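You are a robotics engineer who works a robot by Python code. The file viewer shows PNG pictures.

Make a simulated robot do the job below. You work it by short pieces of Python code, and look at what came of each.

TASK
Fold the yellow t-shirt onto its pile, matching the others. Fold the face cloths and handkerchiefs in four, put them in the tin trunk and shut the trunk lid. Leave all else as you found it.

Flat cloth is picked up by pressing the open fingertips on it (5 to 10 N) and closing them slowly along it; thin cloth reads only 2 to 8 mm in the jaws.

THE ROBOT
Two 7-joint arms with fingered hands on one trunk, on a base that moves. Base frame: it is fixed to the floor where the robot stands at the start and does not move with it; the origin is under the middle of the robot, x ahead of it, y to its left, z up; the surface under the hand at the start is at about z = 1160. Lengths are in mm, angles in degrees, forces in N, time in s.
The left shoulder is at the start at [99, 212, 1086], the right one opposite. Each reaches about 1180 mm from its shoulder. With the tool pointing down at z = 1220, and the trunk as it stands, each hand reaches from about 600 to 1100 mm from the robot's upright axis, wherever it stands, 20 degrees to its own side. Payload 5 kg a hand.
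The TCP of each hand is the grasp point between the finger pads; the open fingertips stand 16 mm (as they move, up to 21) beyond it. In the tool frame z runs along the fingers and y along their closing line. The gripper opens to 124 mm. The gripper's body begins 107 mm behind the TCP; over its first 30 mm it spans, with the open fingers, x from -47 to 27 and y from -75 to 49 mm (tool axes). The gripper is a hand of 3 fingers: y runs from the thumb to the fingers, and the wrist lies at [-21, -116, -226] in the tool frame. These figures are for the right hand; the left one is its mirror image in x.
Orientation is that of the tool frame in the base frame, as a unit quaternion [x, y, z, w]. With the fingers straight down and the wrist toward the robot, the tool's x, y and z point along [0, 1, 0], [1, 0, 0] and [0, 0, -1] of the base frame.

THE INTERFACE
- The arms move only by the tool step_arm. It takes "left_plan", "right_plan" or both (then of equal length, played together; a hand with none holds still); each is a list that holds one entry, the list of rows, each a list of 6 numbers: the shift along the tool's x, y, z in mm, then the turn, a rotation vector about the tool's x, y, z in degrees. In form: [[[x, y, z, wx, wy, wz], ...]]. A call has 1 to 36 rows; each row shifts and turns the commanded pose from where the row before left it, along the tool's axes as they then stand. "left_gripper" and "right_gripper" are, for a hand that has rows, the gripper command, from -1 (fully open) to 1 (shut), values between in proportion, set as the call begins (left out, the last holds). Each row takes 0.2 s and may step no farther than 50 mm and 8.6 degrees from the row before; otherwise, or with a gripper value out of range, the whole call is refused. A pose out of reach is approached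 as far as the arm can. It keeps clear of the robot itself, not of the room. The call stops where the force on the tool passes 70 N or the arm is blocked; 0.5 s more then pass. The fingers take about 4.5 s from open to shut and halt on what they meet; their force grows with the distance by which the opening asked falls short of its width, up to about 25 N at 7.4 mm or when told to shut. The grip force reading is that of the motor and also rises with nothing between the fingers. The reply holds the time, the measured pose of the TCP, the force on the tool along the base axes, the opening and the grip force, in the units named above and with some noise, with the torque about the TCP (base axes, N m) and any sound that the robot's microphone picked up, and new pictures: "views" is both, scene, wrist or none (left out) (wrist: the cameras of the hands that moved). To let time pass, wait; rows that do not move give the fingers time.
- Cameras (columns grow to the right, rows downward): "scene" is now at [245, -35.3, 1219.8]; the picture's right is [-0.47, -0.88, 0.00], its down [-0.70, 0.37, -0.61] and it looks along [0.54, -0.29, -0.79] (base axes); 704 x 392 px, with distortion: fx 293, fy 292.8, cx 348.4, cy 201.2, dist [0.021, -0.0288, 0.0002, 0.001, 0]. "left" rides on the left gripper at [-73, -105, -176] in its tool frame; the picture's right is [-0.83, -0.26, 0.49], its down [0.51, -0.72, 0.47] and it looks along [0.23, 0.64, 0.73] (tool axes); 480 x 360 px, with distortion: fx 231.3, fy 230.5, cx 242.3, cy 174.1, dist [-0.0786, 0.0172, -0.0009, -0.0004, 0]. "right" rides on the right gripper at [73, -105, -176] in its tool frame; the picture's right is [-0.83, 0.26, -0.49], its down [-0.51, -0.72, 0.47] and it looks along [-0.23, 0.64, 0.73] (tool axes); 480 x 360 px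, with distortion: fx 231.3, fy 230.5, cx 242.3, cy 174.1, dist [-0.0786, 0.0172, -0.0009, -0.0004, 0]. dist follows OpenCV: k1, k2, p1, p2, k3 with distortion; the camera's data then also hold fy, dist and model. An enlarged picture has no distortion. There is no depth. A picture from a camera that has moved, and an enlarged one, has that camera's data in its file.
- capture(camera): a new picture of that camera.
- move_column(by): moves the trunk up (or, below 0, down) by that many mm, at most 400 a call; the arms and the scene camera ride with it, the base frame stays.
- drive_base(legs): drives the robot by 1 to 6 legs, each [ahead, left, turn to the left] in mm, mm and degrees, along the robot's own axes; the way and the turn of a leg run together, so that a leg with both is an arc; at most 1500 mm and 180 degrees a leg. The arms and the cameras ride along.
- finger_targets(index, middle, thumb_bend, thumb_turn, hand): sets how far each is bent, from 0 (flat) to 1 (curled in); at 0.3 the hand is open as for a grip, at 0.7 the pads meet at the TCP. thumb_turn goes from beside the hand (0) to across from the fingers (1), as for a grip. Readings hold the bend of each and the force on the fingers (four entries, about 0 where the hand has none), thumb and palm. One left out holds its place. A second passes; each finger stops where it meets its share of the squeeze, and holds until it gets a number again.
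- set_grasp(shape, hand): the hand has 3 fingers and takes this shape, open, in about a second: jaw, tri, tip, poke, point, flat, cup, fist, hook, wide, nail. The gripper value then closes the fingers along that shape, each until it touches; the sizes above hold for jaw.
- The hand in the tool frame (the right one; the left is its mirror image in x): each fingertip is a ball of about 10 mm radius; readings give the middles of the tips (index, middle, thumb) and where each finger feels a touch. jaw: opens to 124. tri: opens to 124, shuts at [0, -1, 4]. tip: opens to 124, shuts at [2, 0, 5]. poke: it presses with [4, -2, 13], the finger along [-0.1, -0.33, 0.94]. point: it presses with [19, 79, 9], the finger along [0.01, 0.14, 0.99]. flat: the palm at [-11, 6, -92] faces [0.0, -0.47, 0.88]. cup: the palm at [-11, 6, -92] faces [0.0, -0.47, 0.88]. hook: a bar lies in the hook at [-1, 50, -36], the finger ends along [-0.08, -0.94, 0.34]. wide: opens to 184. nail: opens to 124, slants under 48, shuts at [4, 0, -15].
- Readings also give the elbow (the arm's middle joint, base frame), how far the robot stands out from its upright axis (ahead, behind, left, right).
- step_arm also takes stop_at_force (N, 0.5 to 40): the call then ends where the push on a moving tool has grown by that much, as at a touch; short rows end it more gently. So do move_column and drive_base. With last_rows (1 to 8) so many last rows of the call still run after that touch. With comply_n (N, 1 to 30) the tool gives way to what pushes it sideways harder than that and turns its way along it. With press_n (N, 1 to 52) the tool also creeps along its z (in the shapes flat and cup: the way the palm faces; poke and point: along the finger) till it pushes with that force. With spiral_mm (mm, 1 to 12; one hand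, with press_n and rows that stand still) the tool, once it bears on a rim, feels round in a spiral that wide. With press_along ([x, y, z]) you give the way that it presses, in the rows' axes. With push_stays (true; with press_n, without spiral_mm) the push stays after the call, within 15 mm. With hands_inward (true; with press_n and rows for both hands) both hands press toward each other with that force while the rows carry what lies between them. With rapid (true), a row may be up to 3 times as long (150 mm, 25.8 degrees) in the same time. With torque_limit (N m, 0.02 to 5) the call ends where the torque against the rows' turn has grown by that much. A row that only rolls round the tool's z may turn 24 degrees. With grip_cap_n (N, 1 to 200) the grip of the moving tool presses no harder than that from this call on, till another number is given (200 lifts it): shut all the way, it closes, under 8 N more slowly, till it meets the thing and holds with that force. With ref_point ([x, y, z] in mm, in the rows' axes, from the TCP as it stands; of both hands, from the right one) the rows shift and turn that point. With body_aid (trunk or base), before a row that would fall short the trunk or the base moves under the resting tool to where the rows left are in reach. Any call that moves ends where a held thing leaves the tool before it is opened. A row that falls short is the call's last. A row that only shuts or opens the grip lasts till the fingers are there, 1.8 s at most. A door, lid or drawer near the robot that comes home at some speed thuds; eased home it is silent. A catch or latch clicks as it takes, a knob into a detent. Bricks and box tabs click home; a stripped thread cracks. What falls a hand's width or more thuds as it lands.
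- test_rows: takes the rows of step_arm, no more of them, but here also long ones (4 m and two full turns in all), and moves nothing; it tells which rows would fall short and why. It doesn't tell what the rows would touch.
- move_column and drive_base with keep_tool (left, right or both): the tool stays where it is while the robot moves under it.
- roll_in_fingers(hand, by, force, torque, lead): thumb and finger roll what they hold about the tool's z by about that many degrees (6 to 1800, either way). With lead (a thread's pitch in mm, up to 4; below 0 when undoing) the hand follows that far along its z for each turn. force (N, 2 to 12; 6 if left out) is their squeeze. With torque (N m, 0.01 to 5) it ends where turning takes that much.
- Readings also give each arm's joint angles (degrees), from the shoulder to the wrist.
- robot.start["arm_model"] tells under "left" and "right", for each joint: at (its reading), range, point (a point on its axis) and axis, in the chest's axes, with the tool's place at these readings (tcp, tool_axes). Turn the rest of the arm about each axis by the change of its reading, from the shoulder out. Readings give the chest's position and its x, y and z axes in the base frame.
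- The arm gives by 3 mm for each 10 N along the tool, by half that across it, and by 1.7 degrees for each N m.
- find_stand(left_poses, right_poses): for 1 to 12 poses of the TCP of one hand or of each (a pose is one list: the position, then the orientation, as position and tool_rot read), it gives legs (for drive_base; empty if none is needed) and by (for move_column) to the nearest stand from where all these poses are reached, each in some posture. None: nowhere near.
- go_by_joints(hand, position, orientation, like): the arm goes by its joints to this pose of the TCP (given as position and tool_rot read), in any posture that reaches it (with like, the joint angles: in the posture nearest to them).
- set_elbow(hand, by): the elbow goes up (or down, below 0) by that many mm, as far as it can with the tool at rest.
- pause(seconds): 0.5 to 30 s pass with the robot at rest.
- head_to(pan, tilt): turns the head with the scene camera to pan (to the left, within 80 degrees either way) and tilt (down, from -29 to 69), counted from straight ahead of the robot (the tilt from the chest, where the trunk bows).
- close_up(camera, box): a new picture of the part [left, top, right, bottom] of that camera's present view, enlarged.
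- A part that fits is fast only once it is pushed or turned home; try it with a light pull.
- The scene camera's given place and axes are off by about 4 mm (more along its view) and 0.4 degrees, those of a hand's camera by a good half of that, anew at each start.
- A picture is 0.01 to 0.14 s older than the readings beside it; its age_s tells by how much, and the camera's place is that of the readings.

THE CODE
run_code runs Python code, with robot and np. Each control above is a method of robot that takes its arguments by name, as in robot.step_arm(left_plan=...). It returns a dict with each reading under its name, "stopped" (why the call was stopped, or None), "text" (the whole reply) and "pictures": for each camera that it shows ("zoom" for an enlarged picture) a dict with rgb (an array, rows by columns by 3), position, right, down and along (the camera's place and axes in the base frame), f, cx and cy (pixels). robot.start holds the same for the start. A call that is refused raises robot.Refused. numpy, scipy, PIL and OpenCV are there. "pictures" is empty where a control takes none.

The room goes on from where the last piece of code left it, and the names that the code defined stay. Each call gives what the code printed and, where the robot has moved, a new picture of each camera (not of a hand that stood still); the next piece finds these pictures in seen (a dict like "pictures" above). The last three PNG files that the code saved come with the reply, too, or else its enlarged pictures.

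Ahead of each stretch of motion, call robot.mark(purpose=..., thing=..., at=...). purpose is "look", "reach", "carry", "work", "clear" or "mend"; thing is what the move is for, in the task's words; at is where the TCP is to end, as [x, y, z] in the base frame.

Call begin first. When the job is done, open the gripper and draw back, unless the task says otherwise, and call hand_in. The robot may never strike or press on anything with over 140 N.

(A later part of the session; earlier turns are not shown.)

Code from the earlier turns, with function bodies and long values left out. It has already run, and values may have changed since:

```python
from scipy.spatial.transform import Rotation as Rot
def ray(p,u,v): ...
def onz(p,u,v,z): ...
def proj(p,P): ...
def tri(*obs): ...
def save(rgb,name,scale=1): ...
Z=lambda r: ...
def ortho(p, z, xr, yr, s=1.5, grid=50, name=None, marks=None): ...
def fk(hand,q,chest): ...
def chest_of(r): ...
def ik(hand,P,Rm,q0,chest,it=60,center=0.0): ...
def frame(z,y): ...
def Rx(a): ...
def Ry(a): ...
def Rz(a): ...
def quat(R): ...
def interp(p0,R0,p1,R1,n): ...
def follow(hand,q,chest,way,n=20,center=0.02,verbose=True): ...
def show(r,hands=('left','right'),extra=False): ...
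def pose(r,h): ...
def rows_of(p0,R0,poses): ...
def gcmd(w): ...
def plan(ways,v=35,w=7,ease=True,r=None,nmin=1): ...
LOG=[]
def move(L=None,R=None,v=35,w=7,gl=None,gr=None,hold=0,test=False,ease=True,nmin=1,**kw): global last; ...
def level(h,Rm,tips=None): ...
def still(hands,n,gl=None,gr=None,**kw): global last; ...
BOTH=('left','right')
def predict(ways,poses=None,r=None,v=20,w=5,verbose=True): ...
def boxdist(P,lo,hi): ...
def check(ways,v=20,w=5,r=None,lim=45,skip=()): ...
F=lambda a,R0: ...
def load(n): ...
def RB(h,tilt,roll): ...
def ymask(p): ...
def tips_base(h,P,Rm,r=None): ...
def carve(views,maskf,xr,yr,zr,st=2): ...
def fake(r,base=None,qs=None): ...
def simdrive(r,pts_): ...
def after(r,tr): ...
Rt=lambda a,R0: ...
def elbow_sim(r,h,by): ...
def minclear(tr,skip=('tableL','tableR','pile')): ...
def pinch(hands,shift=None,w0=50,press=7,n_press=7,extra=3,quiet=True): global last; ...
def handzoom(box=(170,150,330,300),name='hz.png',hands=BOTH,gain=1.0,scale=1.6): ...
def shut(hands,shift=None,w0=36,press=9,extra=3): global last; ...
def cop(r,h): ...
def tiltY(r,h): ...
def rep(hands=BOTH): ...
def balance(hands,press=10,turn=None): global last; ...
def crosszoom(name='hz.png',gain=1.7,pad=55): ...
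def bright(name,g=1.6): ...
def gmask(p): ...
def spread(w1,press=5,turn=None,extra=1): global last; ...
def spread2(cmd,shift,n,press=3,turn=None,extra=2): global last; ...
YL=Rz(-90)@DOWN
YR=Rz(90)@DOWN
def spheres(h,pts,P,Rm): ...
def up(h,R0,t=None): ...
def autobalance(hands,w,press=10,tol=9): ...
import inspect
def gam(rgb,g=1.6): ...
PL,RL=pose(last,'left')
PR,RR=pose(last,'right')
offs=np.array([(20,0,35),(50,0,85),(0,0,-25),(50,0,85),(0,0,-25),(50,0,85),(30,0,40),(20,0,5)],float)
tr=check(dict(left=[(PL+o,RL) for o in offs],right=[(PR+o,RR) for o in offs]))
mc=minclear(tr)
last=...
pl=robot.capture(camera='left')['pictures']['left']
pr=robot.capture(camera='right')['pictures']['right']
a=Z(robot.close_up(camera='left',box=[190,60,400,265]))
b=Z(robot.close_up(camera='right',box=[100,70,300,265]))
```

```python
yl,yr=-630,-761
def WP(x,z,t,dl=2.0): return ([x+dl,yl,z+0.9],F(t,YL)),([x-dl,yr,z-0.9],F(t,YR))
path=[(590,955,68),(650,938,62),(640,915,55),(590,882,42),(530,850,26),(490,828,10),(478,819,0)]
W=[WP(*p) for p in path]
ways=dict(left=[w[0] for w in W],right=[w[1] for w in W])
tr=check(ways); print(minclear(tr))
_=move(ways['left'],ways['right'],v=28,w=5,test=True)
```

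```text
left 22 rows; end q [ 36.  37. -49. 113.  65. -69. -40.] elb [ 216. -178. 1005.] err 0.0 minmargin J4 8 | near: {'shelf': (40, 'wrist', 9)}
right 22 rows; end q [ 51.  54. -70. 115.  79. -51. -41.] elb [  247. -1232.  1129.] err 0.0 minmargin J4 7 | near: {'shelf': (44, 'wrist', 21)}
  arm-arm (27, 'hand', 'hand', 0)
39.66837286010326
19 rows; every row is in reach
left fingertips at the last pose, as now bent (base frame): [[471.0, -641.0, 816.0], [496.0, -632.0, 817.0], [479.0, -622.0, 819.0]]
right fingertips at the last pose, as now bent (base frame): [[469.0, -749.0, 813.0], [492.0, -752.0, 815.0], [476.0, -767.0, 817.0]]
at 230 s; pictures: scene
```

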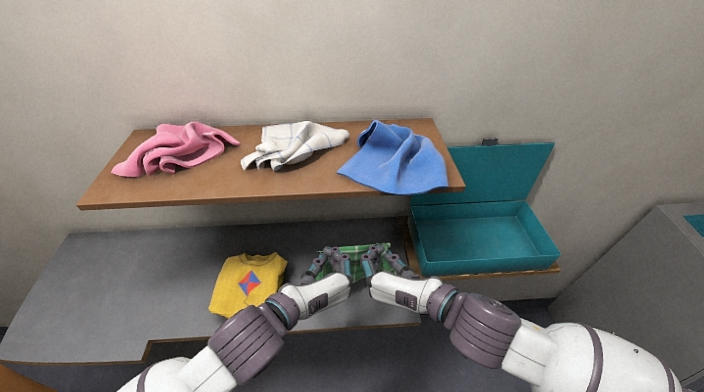

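```python
robot.mark(purpose='work',thing='green handkerchief',at=[478,-695,819])
move(ways['left'],ways['right'],v=28,w=5); show(last,BOTH)
a=Z(robot.close_up(camera='scene',box=[270,215,430,335])); save(gam(a['rgb'],1.3),'a.png',1.6)
```

```text
t 234.0 stopped: None
  left pos [480.9, -629.9, 820.1] F [0.1, -0.2, 0.4] w 0.8 gf 25.0 ff [0.0, 0.1, 0.0, 0.1, 0.0, 0.0]
     q [36.5, 37.0, -49.8, 113.1, 65.3, -69.0, -39.5] elb [218.0, -176.0, 1006.9] tips [[-10.2, 10.9, 3.6], [15.3, 2.2, 4.8], [-1.3, -7.5, 1.5]]
  right pos [476.6, -760.4, 818.4] F [0.2, 0.3, 0.3] w 4.7 gf 24.5 ff [0.0, 0.0, 0.1, 0.1, 0.0, 0.0]
     q [50.5, 53.7, -69.0, 114.5, 78.9, -51.5, -42.0] elb [243.9, -1231.1, 1125.0] tips [[6.8, 12.3, 4.3], [-15.9, 9.7, 3.8], [0.7, -5.8, 0.5]]
   left joints allow a turn about the tool's z of : [180.0, -140.0]
   right joints allow a turn about the tool's z of : [160.0, -190.0]
   stops so far : 2
at 234 s; pictures: scene, right, left, a.png
```

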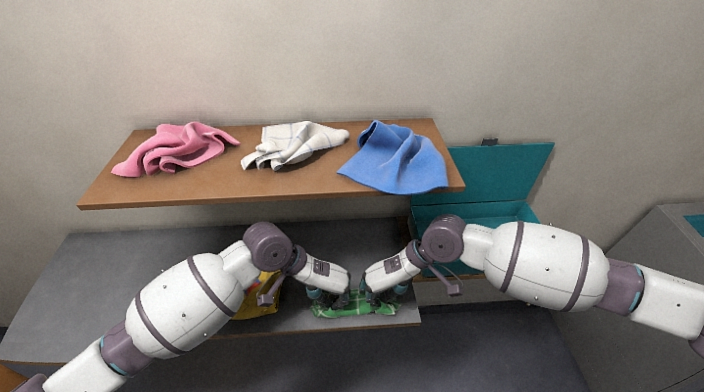

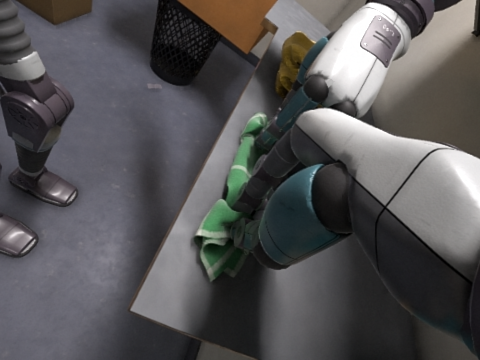

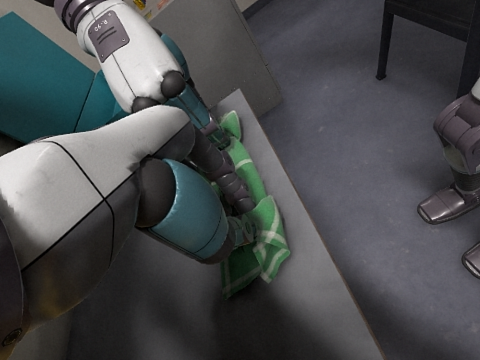

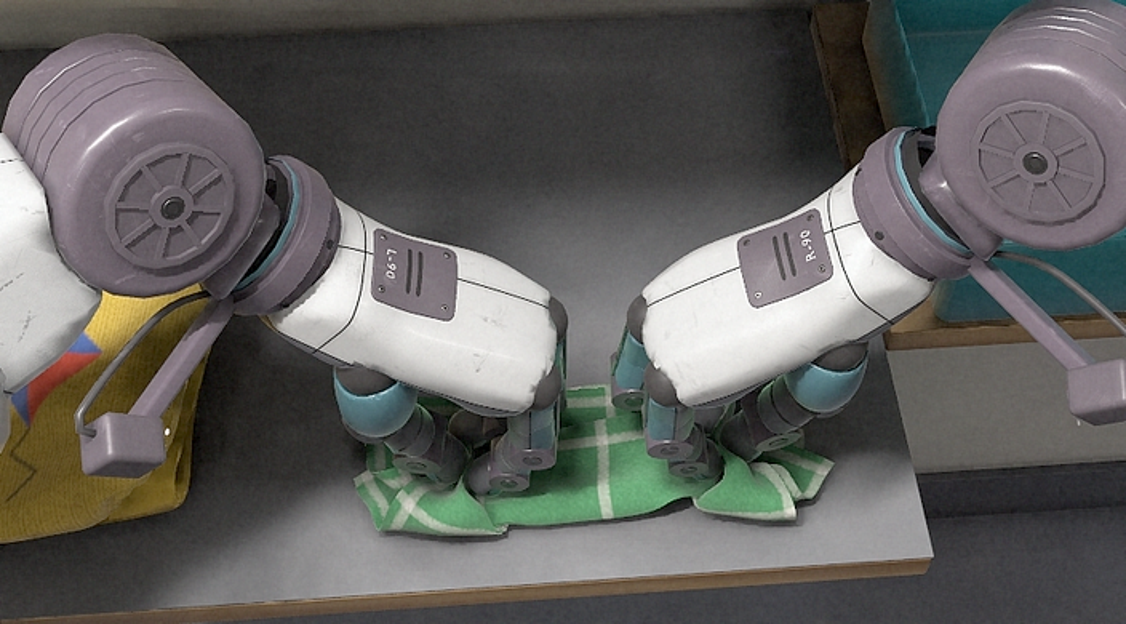

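```python
a=Z(robot.close_up(camera='scene',box=[305,278,405,330])); save(gam(a['rgb'],1.3),'a.png',1.6)
o=ortho(a,805,(420,620),(-850,-540),s=3,grid=25,name='o.png')
handzoom(box=(170,100,330,310),gain=1.5)
```

```text
at 234 s; pictures: a.png, o.png, hz.png
```

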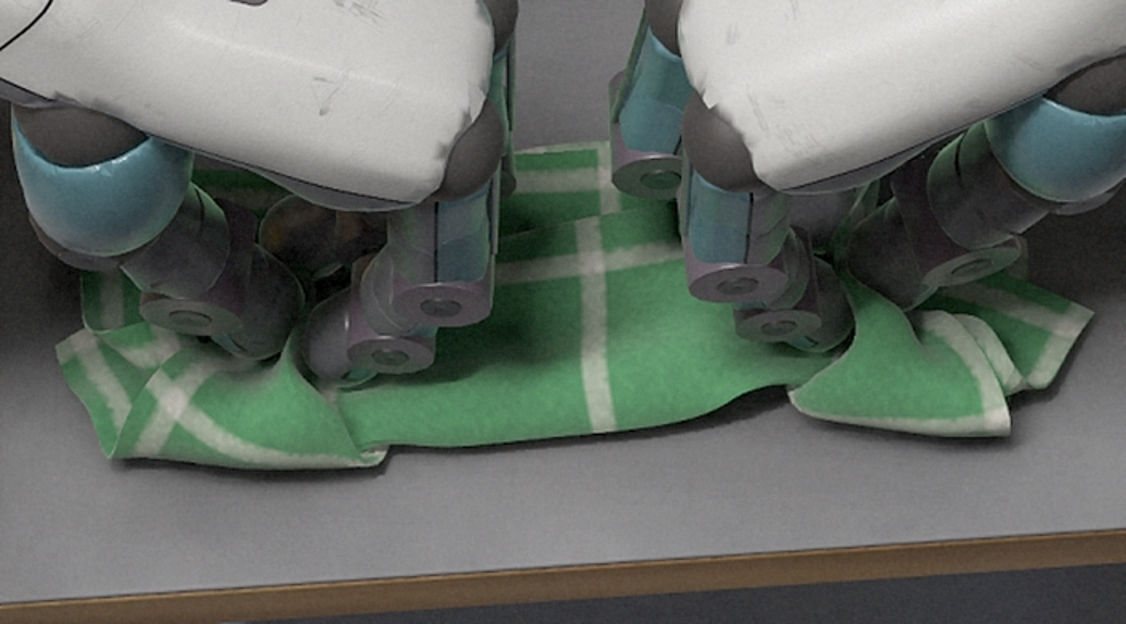

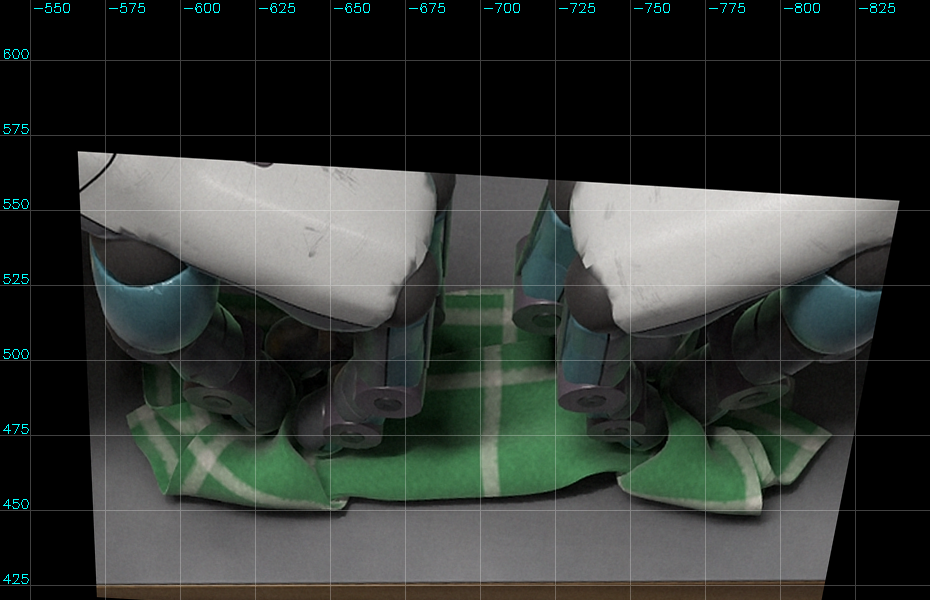

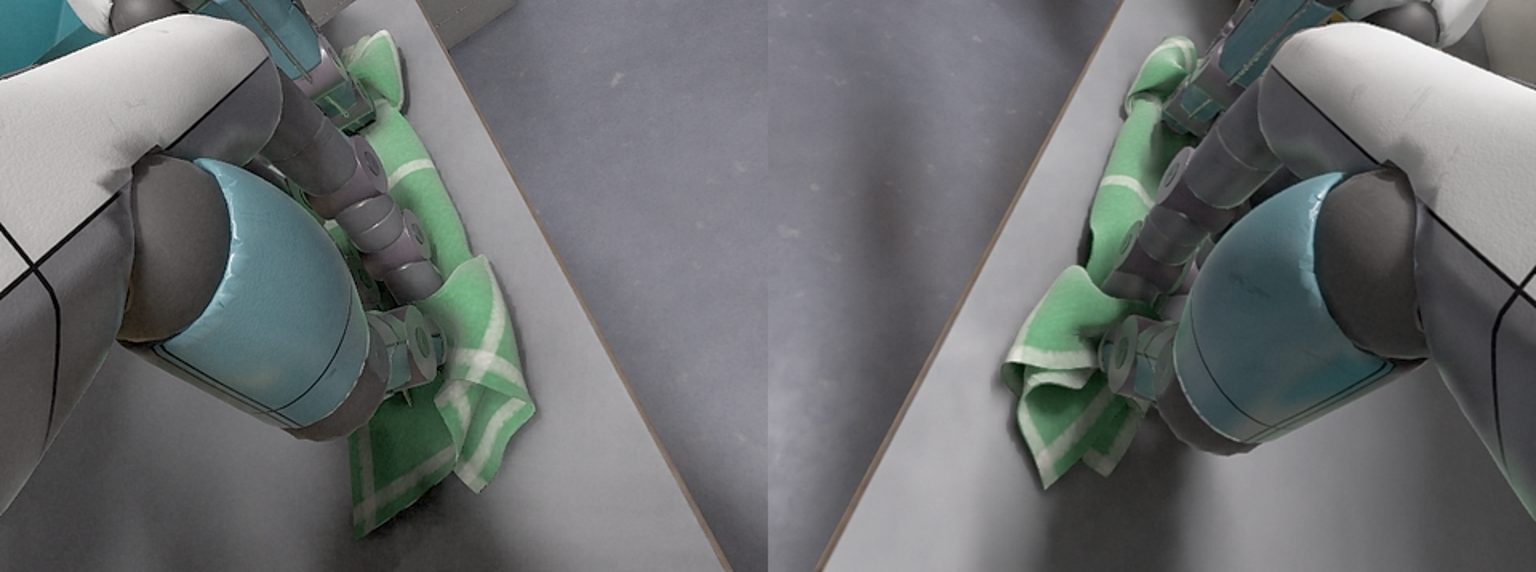

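```python
path=[(450,838,0),(400,855,0),(362,850,0)]
W=[WP(*p) for p in path]
ways=dict(left=[w[0] for w in W],right=[w[1] for w in W])
tr=check(ways); mc=minclear(tr); print(mc)
if mc>15 and max(t[4] for h in tr for t in tr[h])<3:
    robot.mark(purpose='mend',thing='green handkerchief',at=[362,-695,850])
    move(ways['left'],ways['right'],v=32,w=5,hold=2); show(last,BOTH)
    handzoom(box=(130,80,390,330),gain=1.5)
```

```text
left 8 rows; end q [ 29.  43. -51. 130.  58. -69. -29.] elb [ 160. -138. 1013.] err 0.0 minmargin J4 14 | near: {'shelf': (35, 'wrist', 1)}
right 8 rows; end q [ 45.  62. -70. 131.  68. -49. -29.] elb [  193. -1270.  1151.] err 0.0 minmargin J4 13 | near: {'shelf': (39, 'wrist', 1)}
  arm-arm (27, 'hand', 'hand', 0)
35.367766737806576
t 235.6 stopped: None
  left pos [364.6, -630.4, 851.2] F [0.1, 0.0, -0.1] w 0.0 gf 24.9 ff [0.0, 0.0, 0.0, 0.0, 0.0, 0.1]
     q [28.3, 42.6, -49.9, 129.5, 58.7, -69.2, -29.9] elb [158.1, -139.1, 1011.2] tips [[-8.0, 11.4, 4.6], [15.6, 1.4, 4.3], [-0.9, -7.9, 2.2]]
  right pos [359.8, -760.5, 848.2] F [-0.1, -0.1, -0.4] w 4.7 gf 24.9 ff [0.0, 0.1, 0.1, 0.0, 0.0, 0.0]
     q [44.3, 61.3, -69.9, 131.3, 66.6, -49.7, -28.7] elb [189.9, -1270.0, 1148.1] tips [[6.8, 12.3, 4.3], [-15.9, 9.7, 3.8], [0.7, -5.8, 0.5]]
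   left_mean force : [-0.24, 0.13, -0.34]
   right_mean force : [-0.2, -0.3, -0.59]
   left joints allow a turn about the tool's z of : [230.0, -120.0]
   right joints allow a turn about the tool's z of : [150.0, -220.0]
   stops so far : 2
at 237 s; pictures: scene, right, left, hz.png
```

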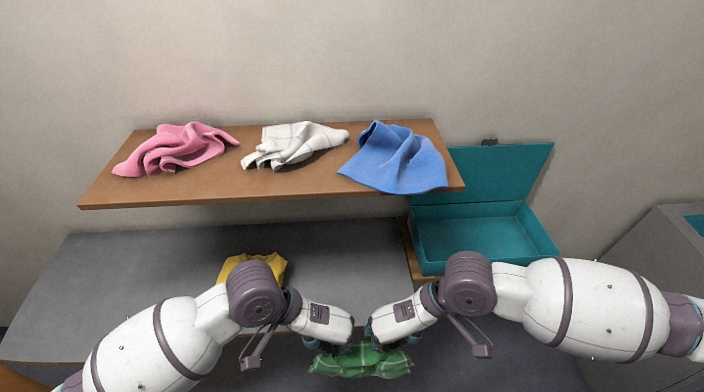

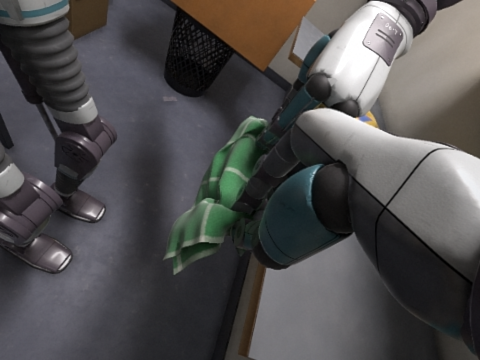

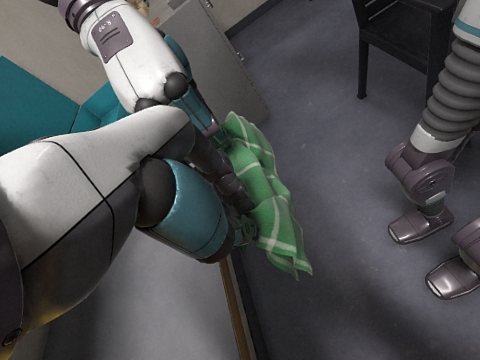

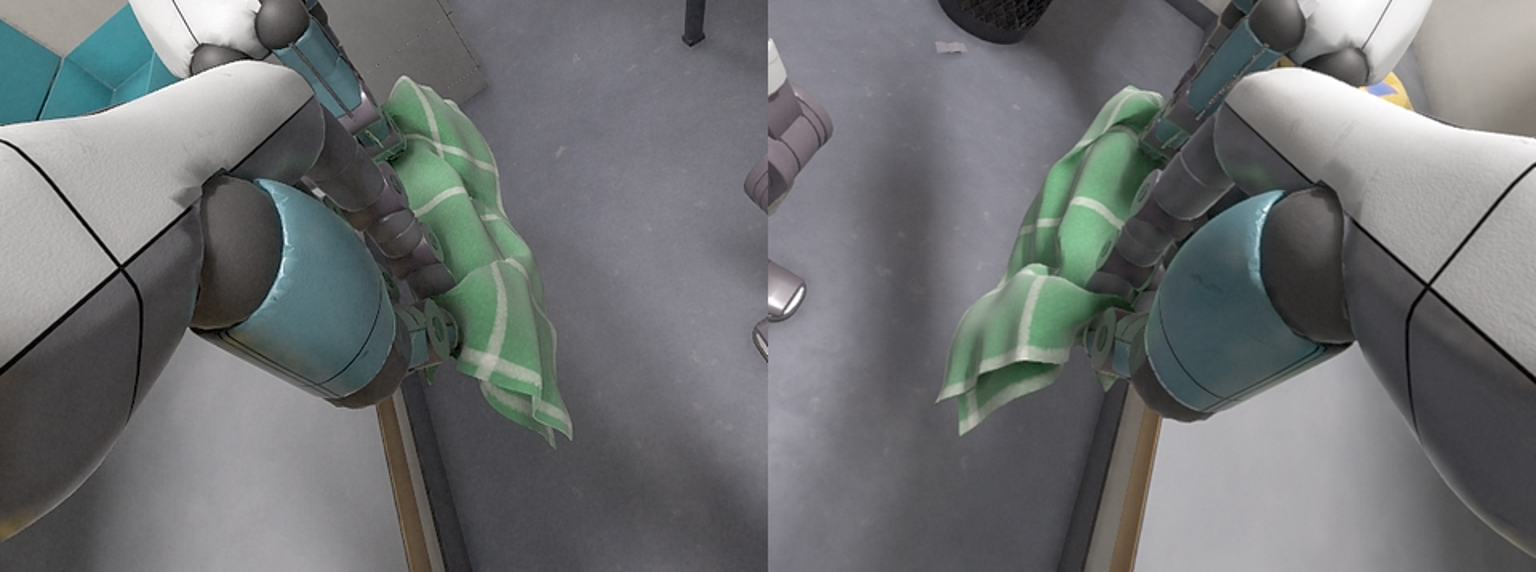

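```python
path=[(385,830,0),(420,823,0),(500,822,0),(572,820,0)]
W=[WP(*p) for p in path]
ways=dict(left=[w[0] for w in W],right=[w[1] for w in W])
tr=check(ways); mc=minclear(tr); print(mc)
if mc>15 and max(t[4] for h in tr for t in tr[h])<3:
    robot.mark(purpose='work',thing='green handkerchief',at=[572,-695,820])
    move(ways['left'],ways['right'],v=24,w=5); show(last,BOTH)
    a=Z(robot.close_up(camera='scene',box=[295,240,415,330])); save(gam(a['rgb'],1.3),'a.png',1.4)
    handzoom(box=(130,80,390,330),gain=1.5)
```

```text
left 12 rows; end q [ 43.  32. -49. 100.  70. -71. -47.] elb [ 272. -214. 1013.] err 0.0 minmargin J4 16 | near: {'shelf': (33, 'fore', 11)}
right 12 rows; end q [ 55.  47. -67. 102.  85. -56. -49.] elb [  291. -1194.  1117.] err 0.0 minmargin J4 14 | near: {'shelf': (26, 'fore', 11), 'bracketR': (36, 'wrist', 11)}
  arm-arm (27, 'hand', 'hand', 0)
25.710748229624997
t 240.3 stopped: None
  left pos [573.3, -629.0, 821.6] F [-0.1, 0.1, 0.2] w 0.0 gf 24.8 ff [0.0, 0.1, 0.1, 0.0, 0.0, 0.0]
     q [43.5, 32.0, -48.9, 100.3, 70.1, -71.0, -46.4] elb [271.1, -211.0, 1014.1] tips [[-8.0, 11.4, 4.6], [15.6, 1.4, 4.3], [-0.9, -7.9, 2.2]]
  right pos [569.6, -759.8, 819.3] F [-0.1, 0.2, -0.3] w 4.7 gf 25.1 ff [0.0, 0.1, 0.0, 0.0, 0.1, 0.0]
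     q [55.9, 47.2, -67.7, 101.6, 85.7, -56.1, -49.5] elb [293.0, -1194.1, 1117.9] tips [[6.8, 12.3, 4.3], [-15.9, 9.7, 3.8], [0.7, -5.8, 0.5]]
   left joints allow a turn about the tool's z of : [160.0, -180.0]
   right joints allow a turn about the tool's z of : [140.0, -160.0]
   stops so far : 2
at 240 s; pictures: scene, right, left, a.png, hz.png
```

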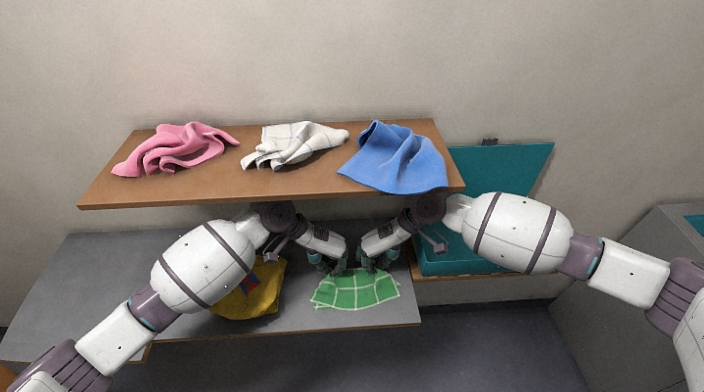

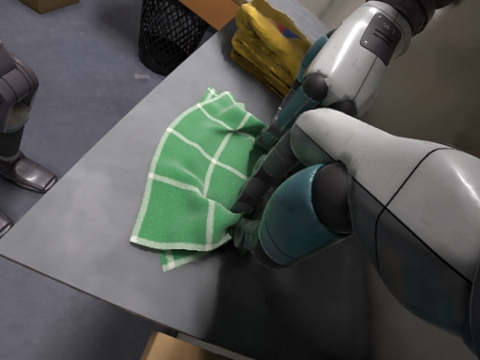

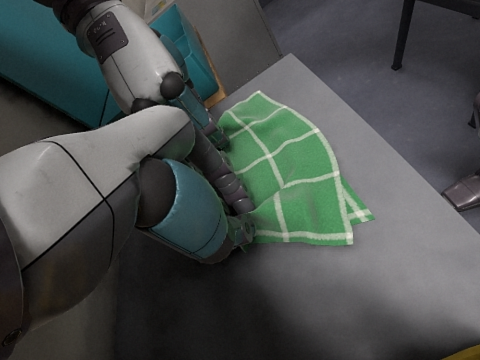

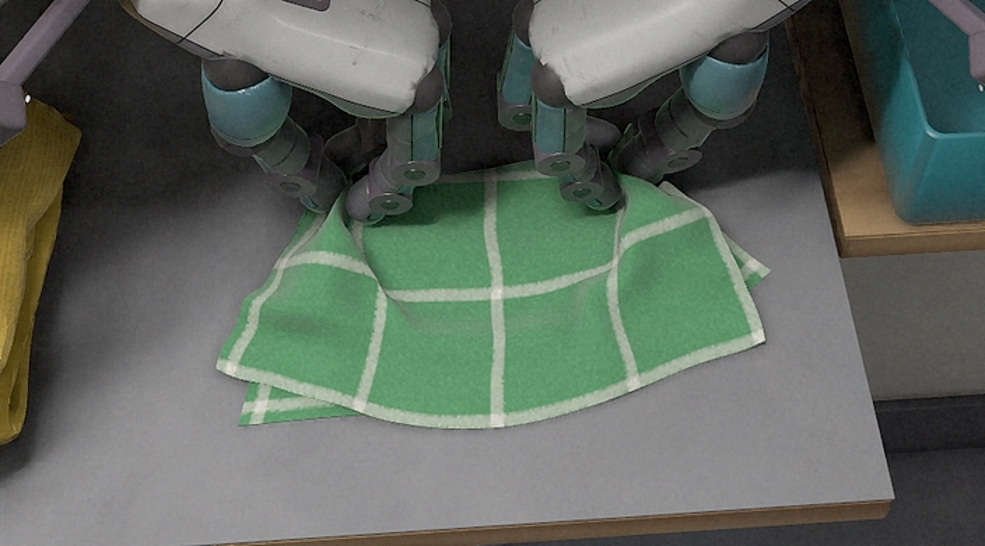

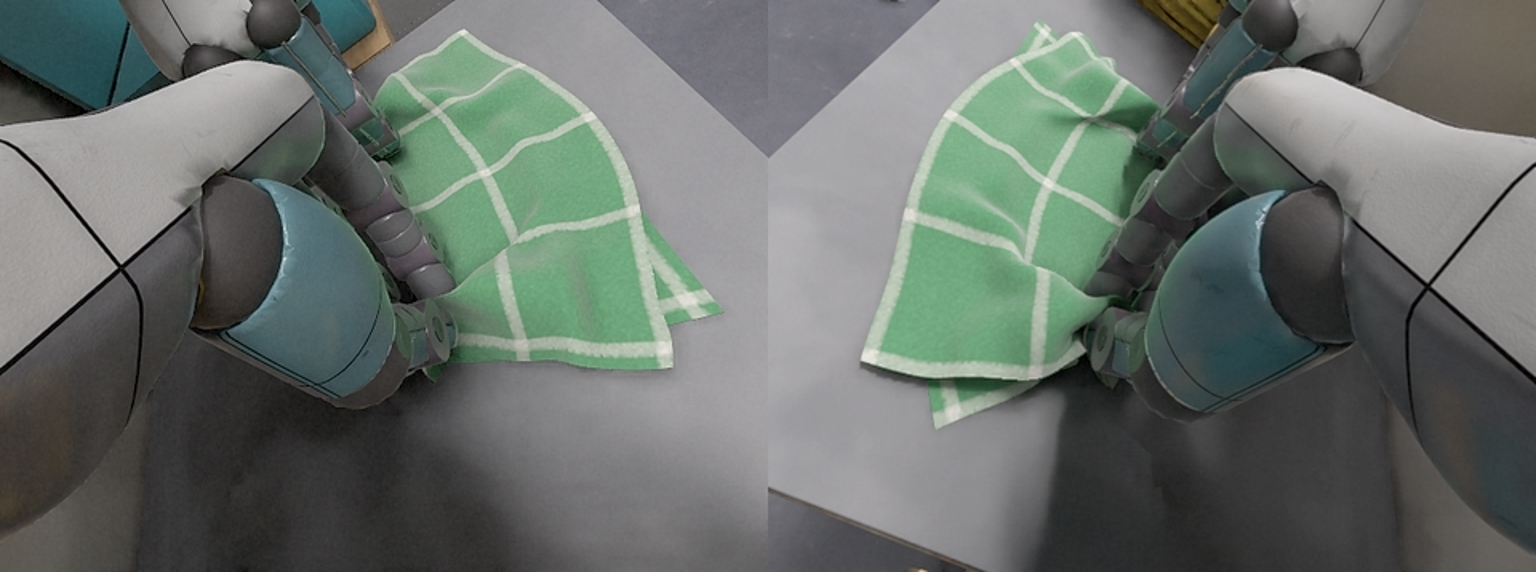

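```python
robot.mark(purpose='work',thing='green handkerchief',at=[572,-695,815])
move([([573.3,-629,817.5],YL)],[([569.6,-760,815.7],YR)],v=10)
still(BOTH,3,press_n=4); rep()
spread2(dict(left=46,right=46),dict(left=22,right=22),9,press=4)
a=Z(robot.close_up(camera='scene',box=[295,240,415,330])); save(gam(a['rgb'],1.3),'a.png',1.4)
handzoom(box=(130,80,390,330),gain=1.5)
```

```text
[('left', 'cop', [-5.2, 11.9, 4.0], 'tilt -0.11', 'z', 816.3, 'ff', [0.0, 0.0, 0.1, 0.1, 0.1]), ('right', 'cop', [19.2, 23.2, 3.7], 'tilt 0.00', 'z', 815.4, 'ff', [0.0, 0.0, 0.1, 0.0, 0.0])]
[('left', 'cop', [-7.3, -13.5, 7.2], 'tilt -0.11', 'z', 816.2, 'ff', [0.3, 0.2, 0.0, 0.1, 5.9]), ('right', 'cop', [8.4, 25.6, 2.4], 'tilt 0.00', 'z', 815.1, 'ff', [0.1, 0.0, 0.1, 0.0, 0.7])]
[(28.6, [572.9, -608.0, 816.2]), (29.4, [568.9, -781.4, 815.1])]
at 245 s; pictures: scene, right, left, a.png, hz.png
```

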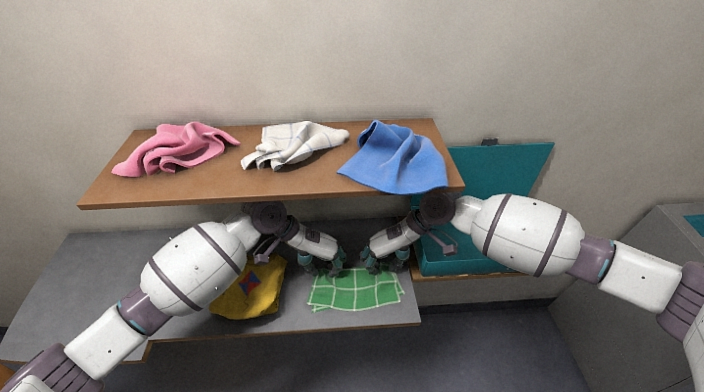

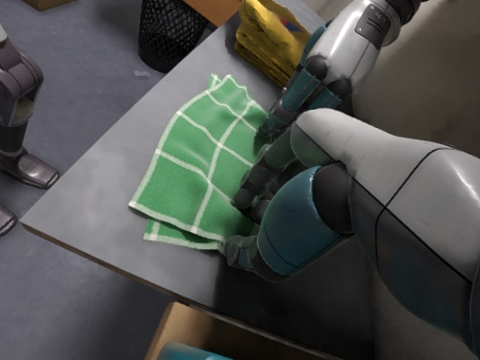

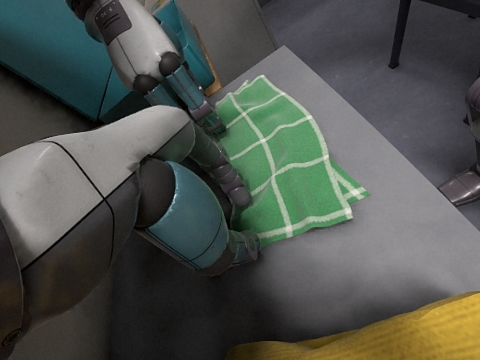

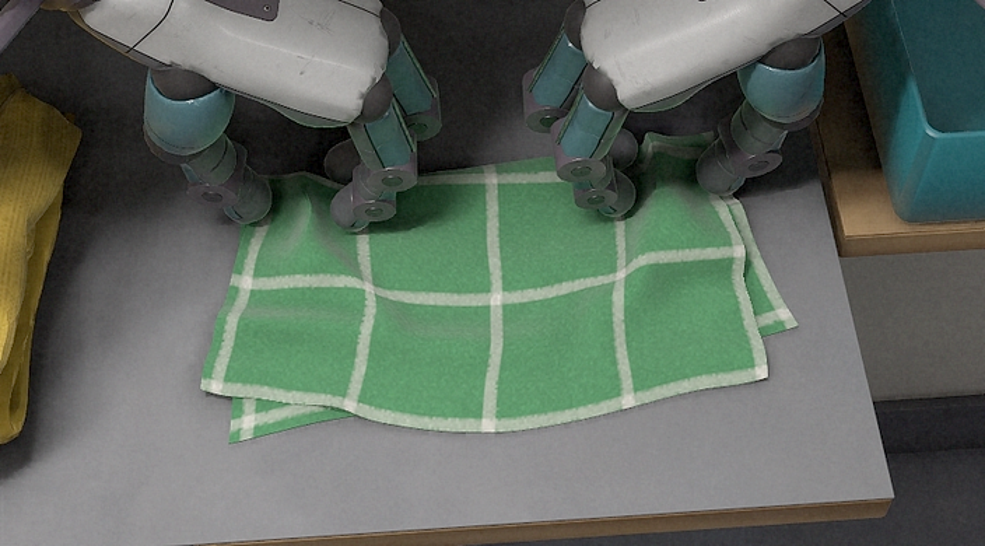

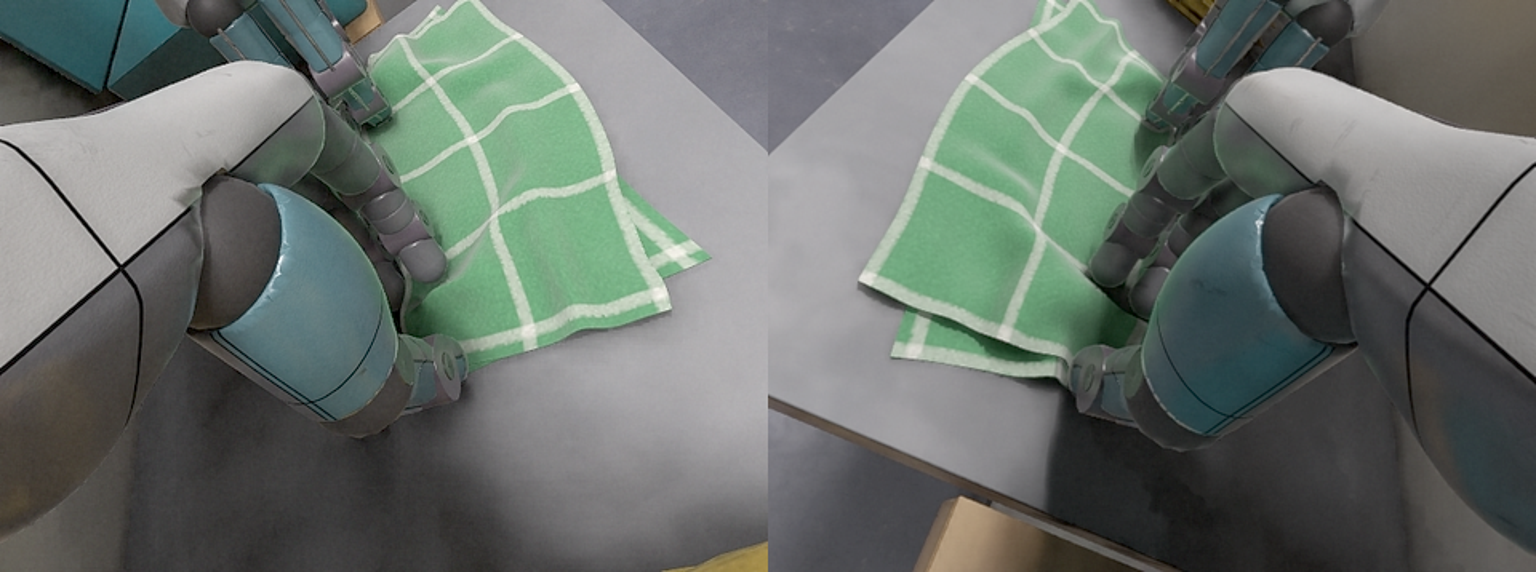

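```python
o=ortho(a,803,(425,625),(-850,-540),s=3,grid=25,name='o.png')
for h in BOTH: print(h,tips_base(last,h) if True else 0)
pl=robot.capture(camera='left')['pictures']['left']; pr=robot.capture(camera='right')['pictures']['right']
ortho(pl,802,(425,625),(-850,-540),s=3,grid=25,name='ol.png'); ortho(pr,802,(425,625),(-850,-540),s=3,grid=25,name='or.png')
```

```text
Traceback (most recent call last):
  File "code106", line 3, in <module>
    for h in BOTH: print(h,tips_base(last,h) if True else 0)
                           ~~~~~~~~~^^^^^^^^
TypeError: tips_base() missing 1 required positional argument: 'Rm'
at 245 s; pictures: o.png
```

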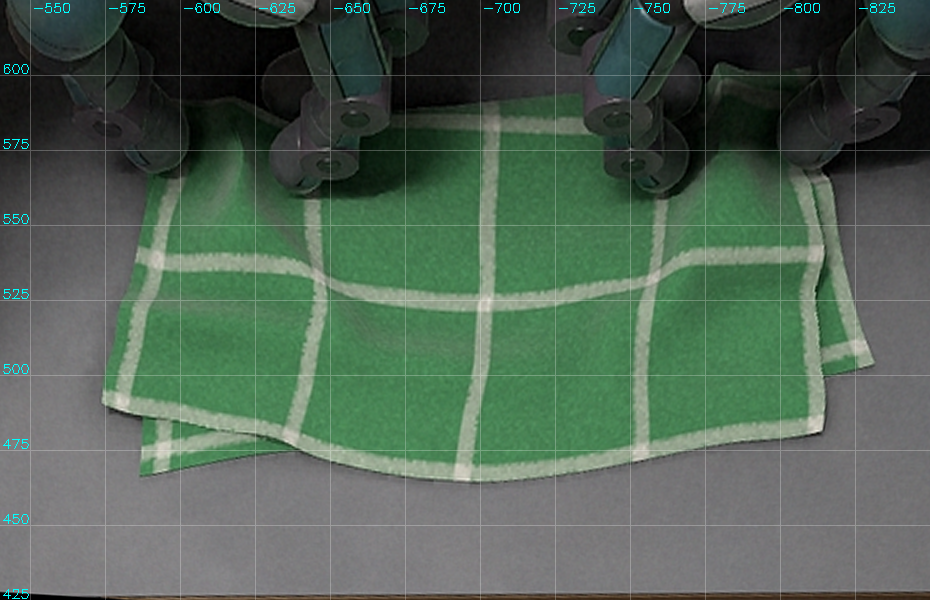

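```python
spread2(dict(left=46,right=46),dict(left=7,right=9),4,press=4,turn=dict(right=0.8),extra=1)
a=Z(robot.close_up(camera='scene',box=[295,240,415,330]))
o=ortho(a,803,(425,625),(-850,-540),s=3,grid=25,name='o.png')
handzoom(box=(130,80,390,330),gain=1.5)
```

```text
[('left', 'cop', [-10.8, 21.2, 4.0], 'tilt 0.00', 'z', 816.5, 'ff', [1.1, 0.0, 0.0, 0.1, 1.6]), ('right', 'cop', [10.4, 39.3, 3.6], 'tilt 0.80', 'z', 815.2, 'ff', [0.0, 0.0, 0.0, 0.1, 0.3])]
[(27.8, [572.9, -601.1, 816.5]), (28.6, [569.2, -789.7, 815.2])]
at 246 s; pictures: scene, right, left, o.png, hz.png
```

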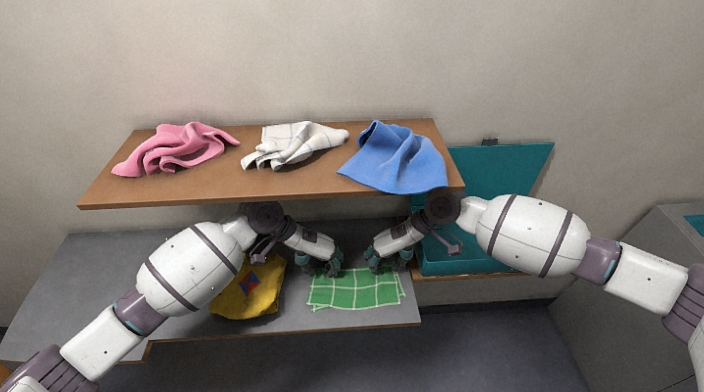

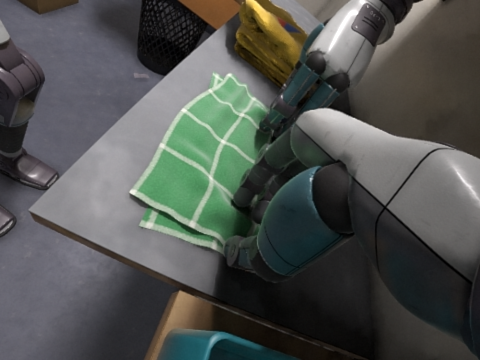

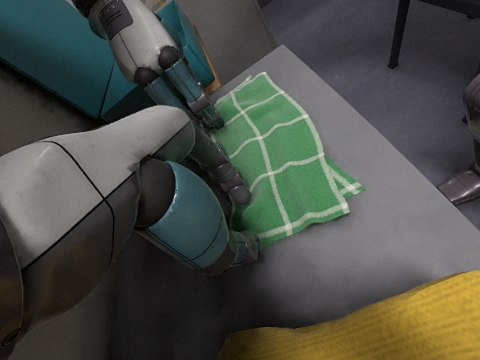

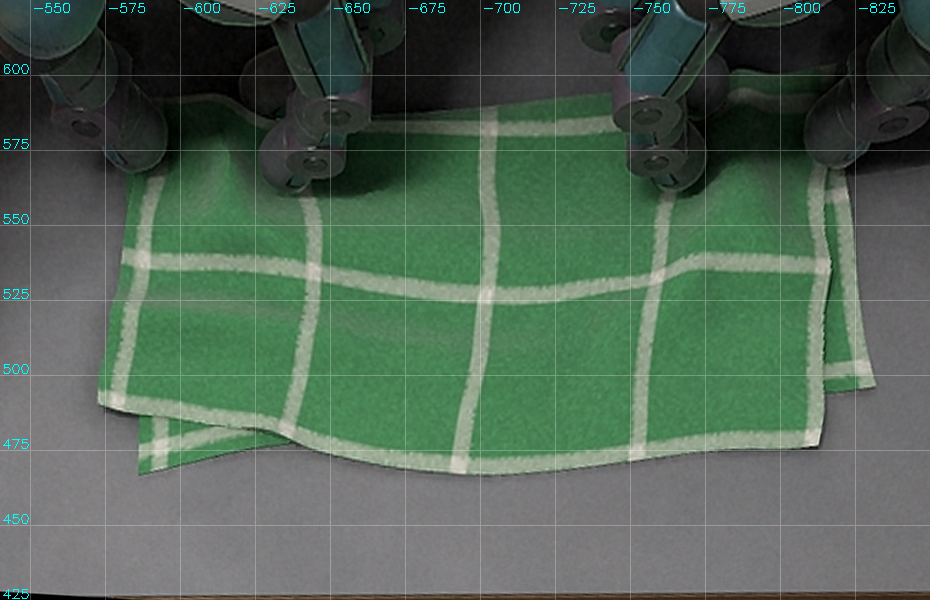

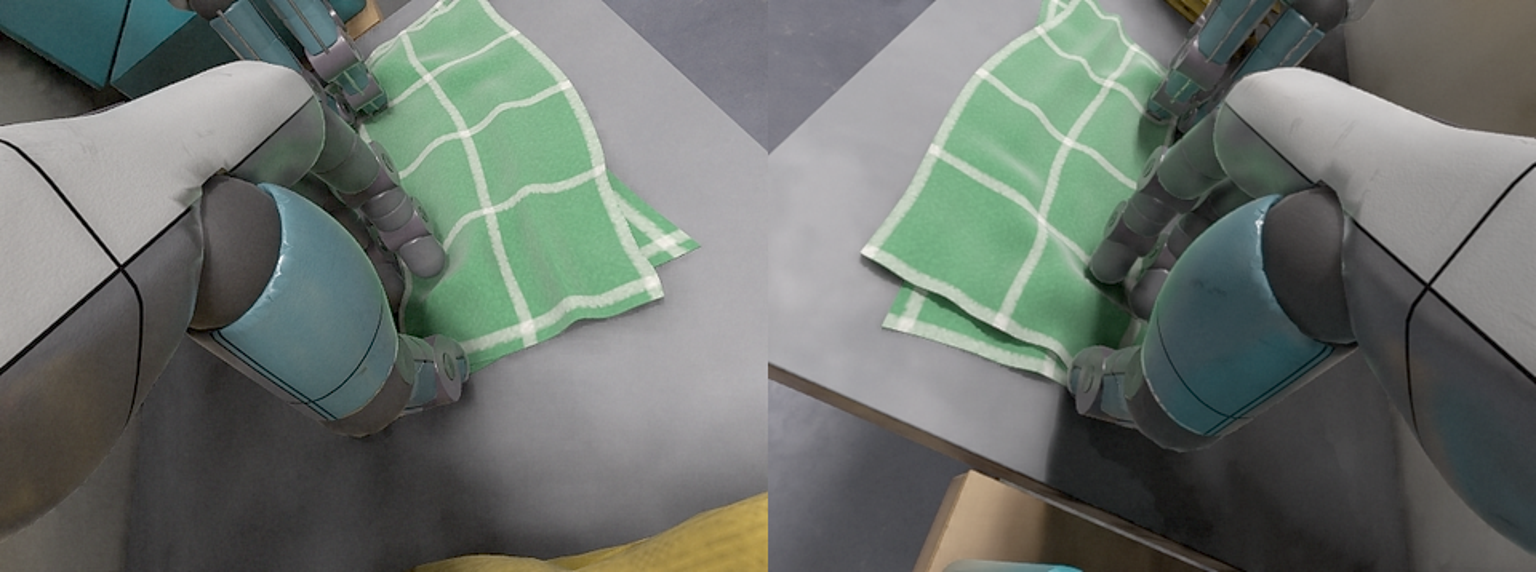

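```python
R2=Rz(2)@YR
R2=R2@Rot.from_rotvec([np.radians(0.4),0,0]).as_matrix() if False else R2
wl=[([571,-601,831],YL),([520,-570,855],F(8,YL)),([440,-510,935],F(25,YL)),([410,-460,990],F(32,YL))]
wr=[([568,-789,830],YR),([556,-765,833],YR),([535,-715,831],R2),([529,-701,820],R2)]
tr=check(dict(left=wl,right=wr)); mc=minclear(tr); print(mc)
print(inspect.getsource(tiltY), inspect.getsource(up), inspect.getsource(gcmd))
```

```text
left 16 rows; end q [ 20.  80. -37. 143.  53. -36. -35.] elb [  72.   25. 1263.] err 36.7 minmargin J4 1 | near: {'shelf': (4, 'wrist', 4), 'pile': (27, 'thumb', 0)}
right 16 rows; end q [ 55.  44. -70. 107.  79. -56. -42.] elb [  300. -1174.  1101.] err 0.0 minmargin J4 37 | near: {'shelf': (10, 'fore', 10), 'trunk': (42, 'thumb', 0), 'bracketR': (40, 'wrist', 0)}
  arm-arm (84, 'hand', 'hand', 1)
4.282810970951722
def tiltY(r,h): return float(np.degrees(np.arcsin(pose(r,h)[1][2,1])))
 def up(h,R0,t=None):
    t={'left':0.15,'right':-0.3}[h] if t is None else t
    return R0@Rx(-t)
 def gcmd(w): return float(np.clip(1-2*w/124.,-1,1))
at 246 s; pictures: none, as the robot has not moved
```

```python
for end in [([490,-500,930],35),([500,-480,940],45),([480,-540,890],30)]:
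    wl=[([571,-601,829],F(2,YL)),([530,-585,838],F(10,YL)),([495,-560,868],F(24,YL)),(end[0],F(end[1],YL))]
    wr=[([568,-789,827],F(2,YR)),([556,-765,829],F(4,YR)),([535,-715,828],F(2,R2)),([529,-701,820],R2)]
    tr=check(dict(left=wl,right=wr)); mc=minclear(tr); print(mc)
```

```text
left 11 rows; end q [ 23.  61. -37. 135.  50. -45. -45.] elb [ 104.  -36. 1116.] err 0.0 minmargin J4 9 | near: {'shelf': (21, 'wrist', 2), 'pile': (25, 'thumb', 3)}
right 11 rows; end q [ 55.  44. -70. 107.  79. -56. -42.] elb [  299. -1174.  1100.] err 0.0 minmargin J4 36 | near: {'shelf': (16, 'fore', 6), 'trunk': (42, 'thumb', 0)}
  arm-arm (73, 'hand', 'hand', 4)
15.635120614232022
left 13 rows; end q [ 16.  64. -34. 136.  41. -35. -46.] elb [  75.  -22. 1135.] err 0.0 minmargin J4 8 | near: {'shelf': (21, 'wrist', 3), 'pile': (25, 'thumb', 3)}
right 13 rows; end q [ 55.  44. -70. 107.  79. -56. -42.] elb [  299. -1174.  1100.] err 0.0 minmargin J4 36 | near: {'shelf': (16, 'fore', 7), 'trunk': (42, 'thumb', 0)}
  arm-arm (73, 'hand', 'hand', 5)
15.61251285274028
left 9 rows; end q [ 24.  54. -42. 132.  47. -50. -44.] elb [ 119.  -72. 1069.] err 0.0 minmargin J4 12 | near: {'shelf': (21, 'wrist', 2), 'pile': (25, 'thumb', 3)}
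right 9 rows; end q [ 55.  44. -70. 107.  79. -56. -42.] elb [  299. -1174.  1100.] err 0.0 minmargin J4 36 | near: {'shelf': (16, 'fore', 6), 'trunk': (42, 'thumb', 0)}
  arm-arm (74, 'hand', 'hand', 5)
15.99212436054627
at 246 s; pictures: none, as the robot has not moved
```

```python
wl=[([571,-601,829],F(2,YL)),([530,-585,838],F(10,YL)),([495,-560,868],F(24,YL)),([490,-500,930],F(35,YL))]
wr=[([568,-789,827],F(2,YR)),([556,-765,829],F(4,YR)),([535,-715,828],F(2,R2)),([529,-701,821],up('right',R2,-0.3))]
robot.mark(purpose='reach',thing='green handkerchief',at=[529,-701,815])
move(wl,wr,v=28,w=6,gr=gcmd(42),gl=gcmd(46)); show(last,BOTH); rep()
a=Z(robot.close_up(camera='scene',box=[295,240,415,330]))
o=ortho(a,803,(425,625),(-850,-540),s=3,grid=25,name='o.png')
pr=robot.capture(camera='right')['pictures']['right']; ortho(pr,803,(425,625),(-850,-540),s=3,grid=25,name='or.png')
```

```text
t 248.2 stopped: None
  left pos [490.0, -499.5, 928.3] F [-0.2, 0.4, 0.5] w 45.0 gf 0.2 ff [0.1, 0.0, 0.0, 0.0, 0.0, 0.1]
     q [22.6, 60.8, -37.7, 134.9, 49.5, -45.1, -45.4] elb [104.0, -35.9, 1117.1] tips [[-7.8, 32.9, 6.1], [14.9, 32.6, 4.6], [-0.4, -34.1, 4.1]]
  right pos [529.3, -701.5, 819.1] F [0.3, 0.0, -0.1] w 42.1 gf 0.1 ff [0.1, 0.0, 0.0, 0.1, 0.0, 0.0]
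     q [54.4, 44.0, -68.8, 106.8, 78.3, -56.4, -42.0] elb [298.1, -1173.0, 1097.0] tips [[7.6, 30.8, 5.3], [-16.3, 30.7, 4.8], [0.2, -31.8, 2.6]]
   left joints allow a turn about the tool's z of : [220.0, -90.0]
   right joints allow a turn about the tool's z of : [170.0, -170.0]
   stops so far : 2
[('left', 'cop', [-3.3, 49.1, 0.5], 'tilt -0.25', 'z', 928.3, 'ff', [0.1, 0.0, 0.0, 0.0, 0.0]), ('right', 'cop', [-733.9, -28.0, -0.1], 'tilt -0.23', 'z', 819.1, 'ff', [0.1, 0.0, 0.0, 0.1, 0.0])]
at 248 s; pictures: scene, right, left, o.png, or.png
```

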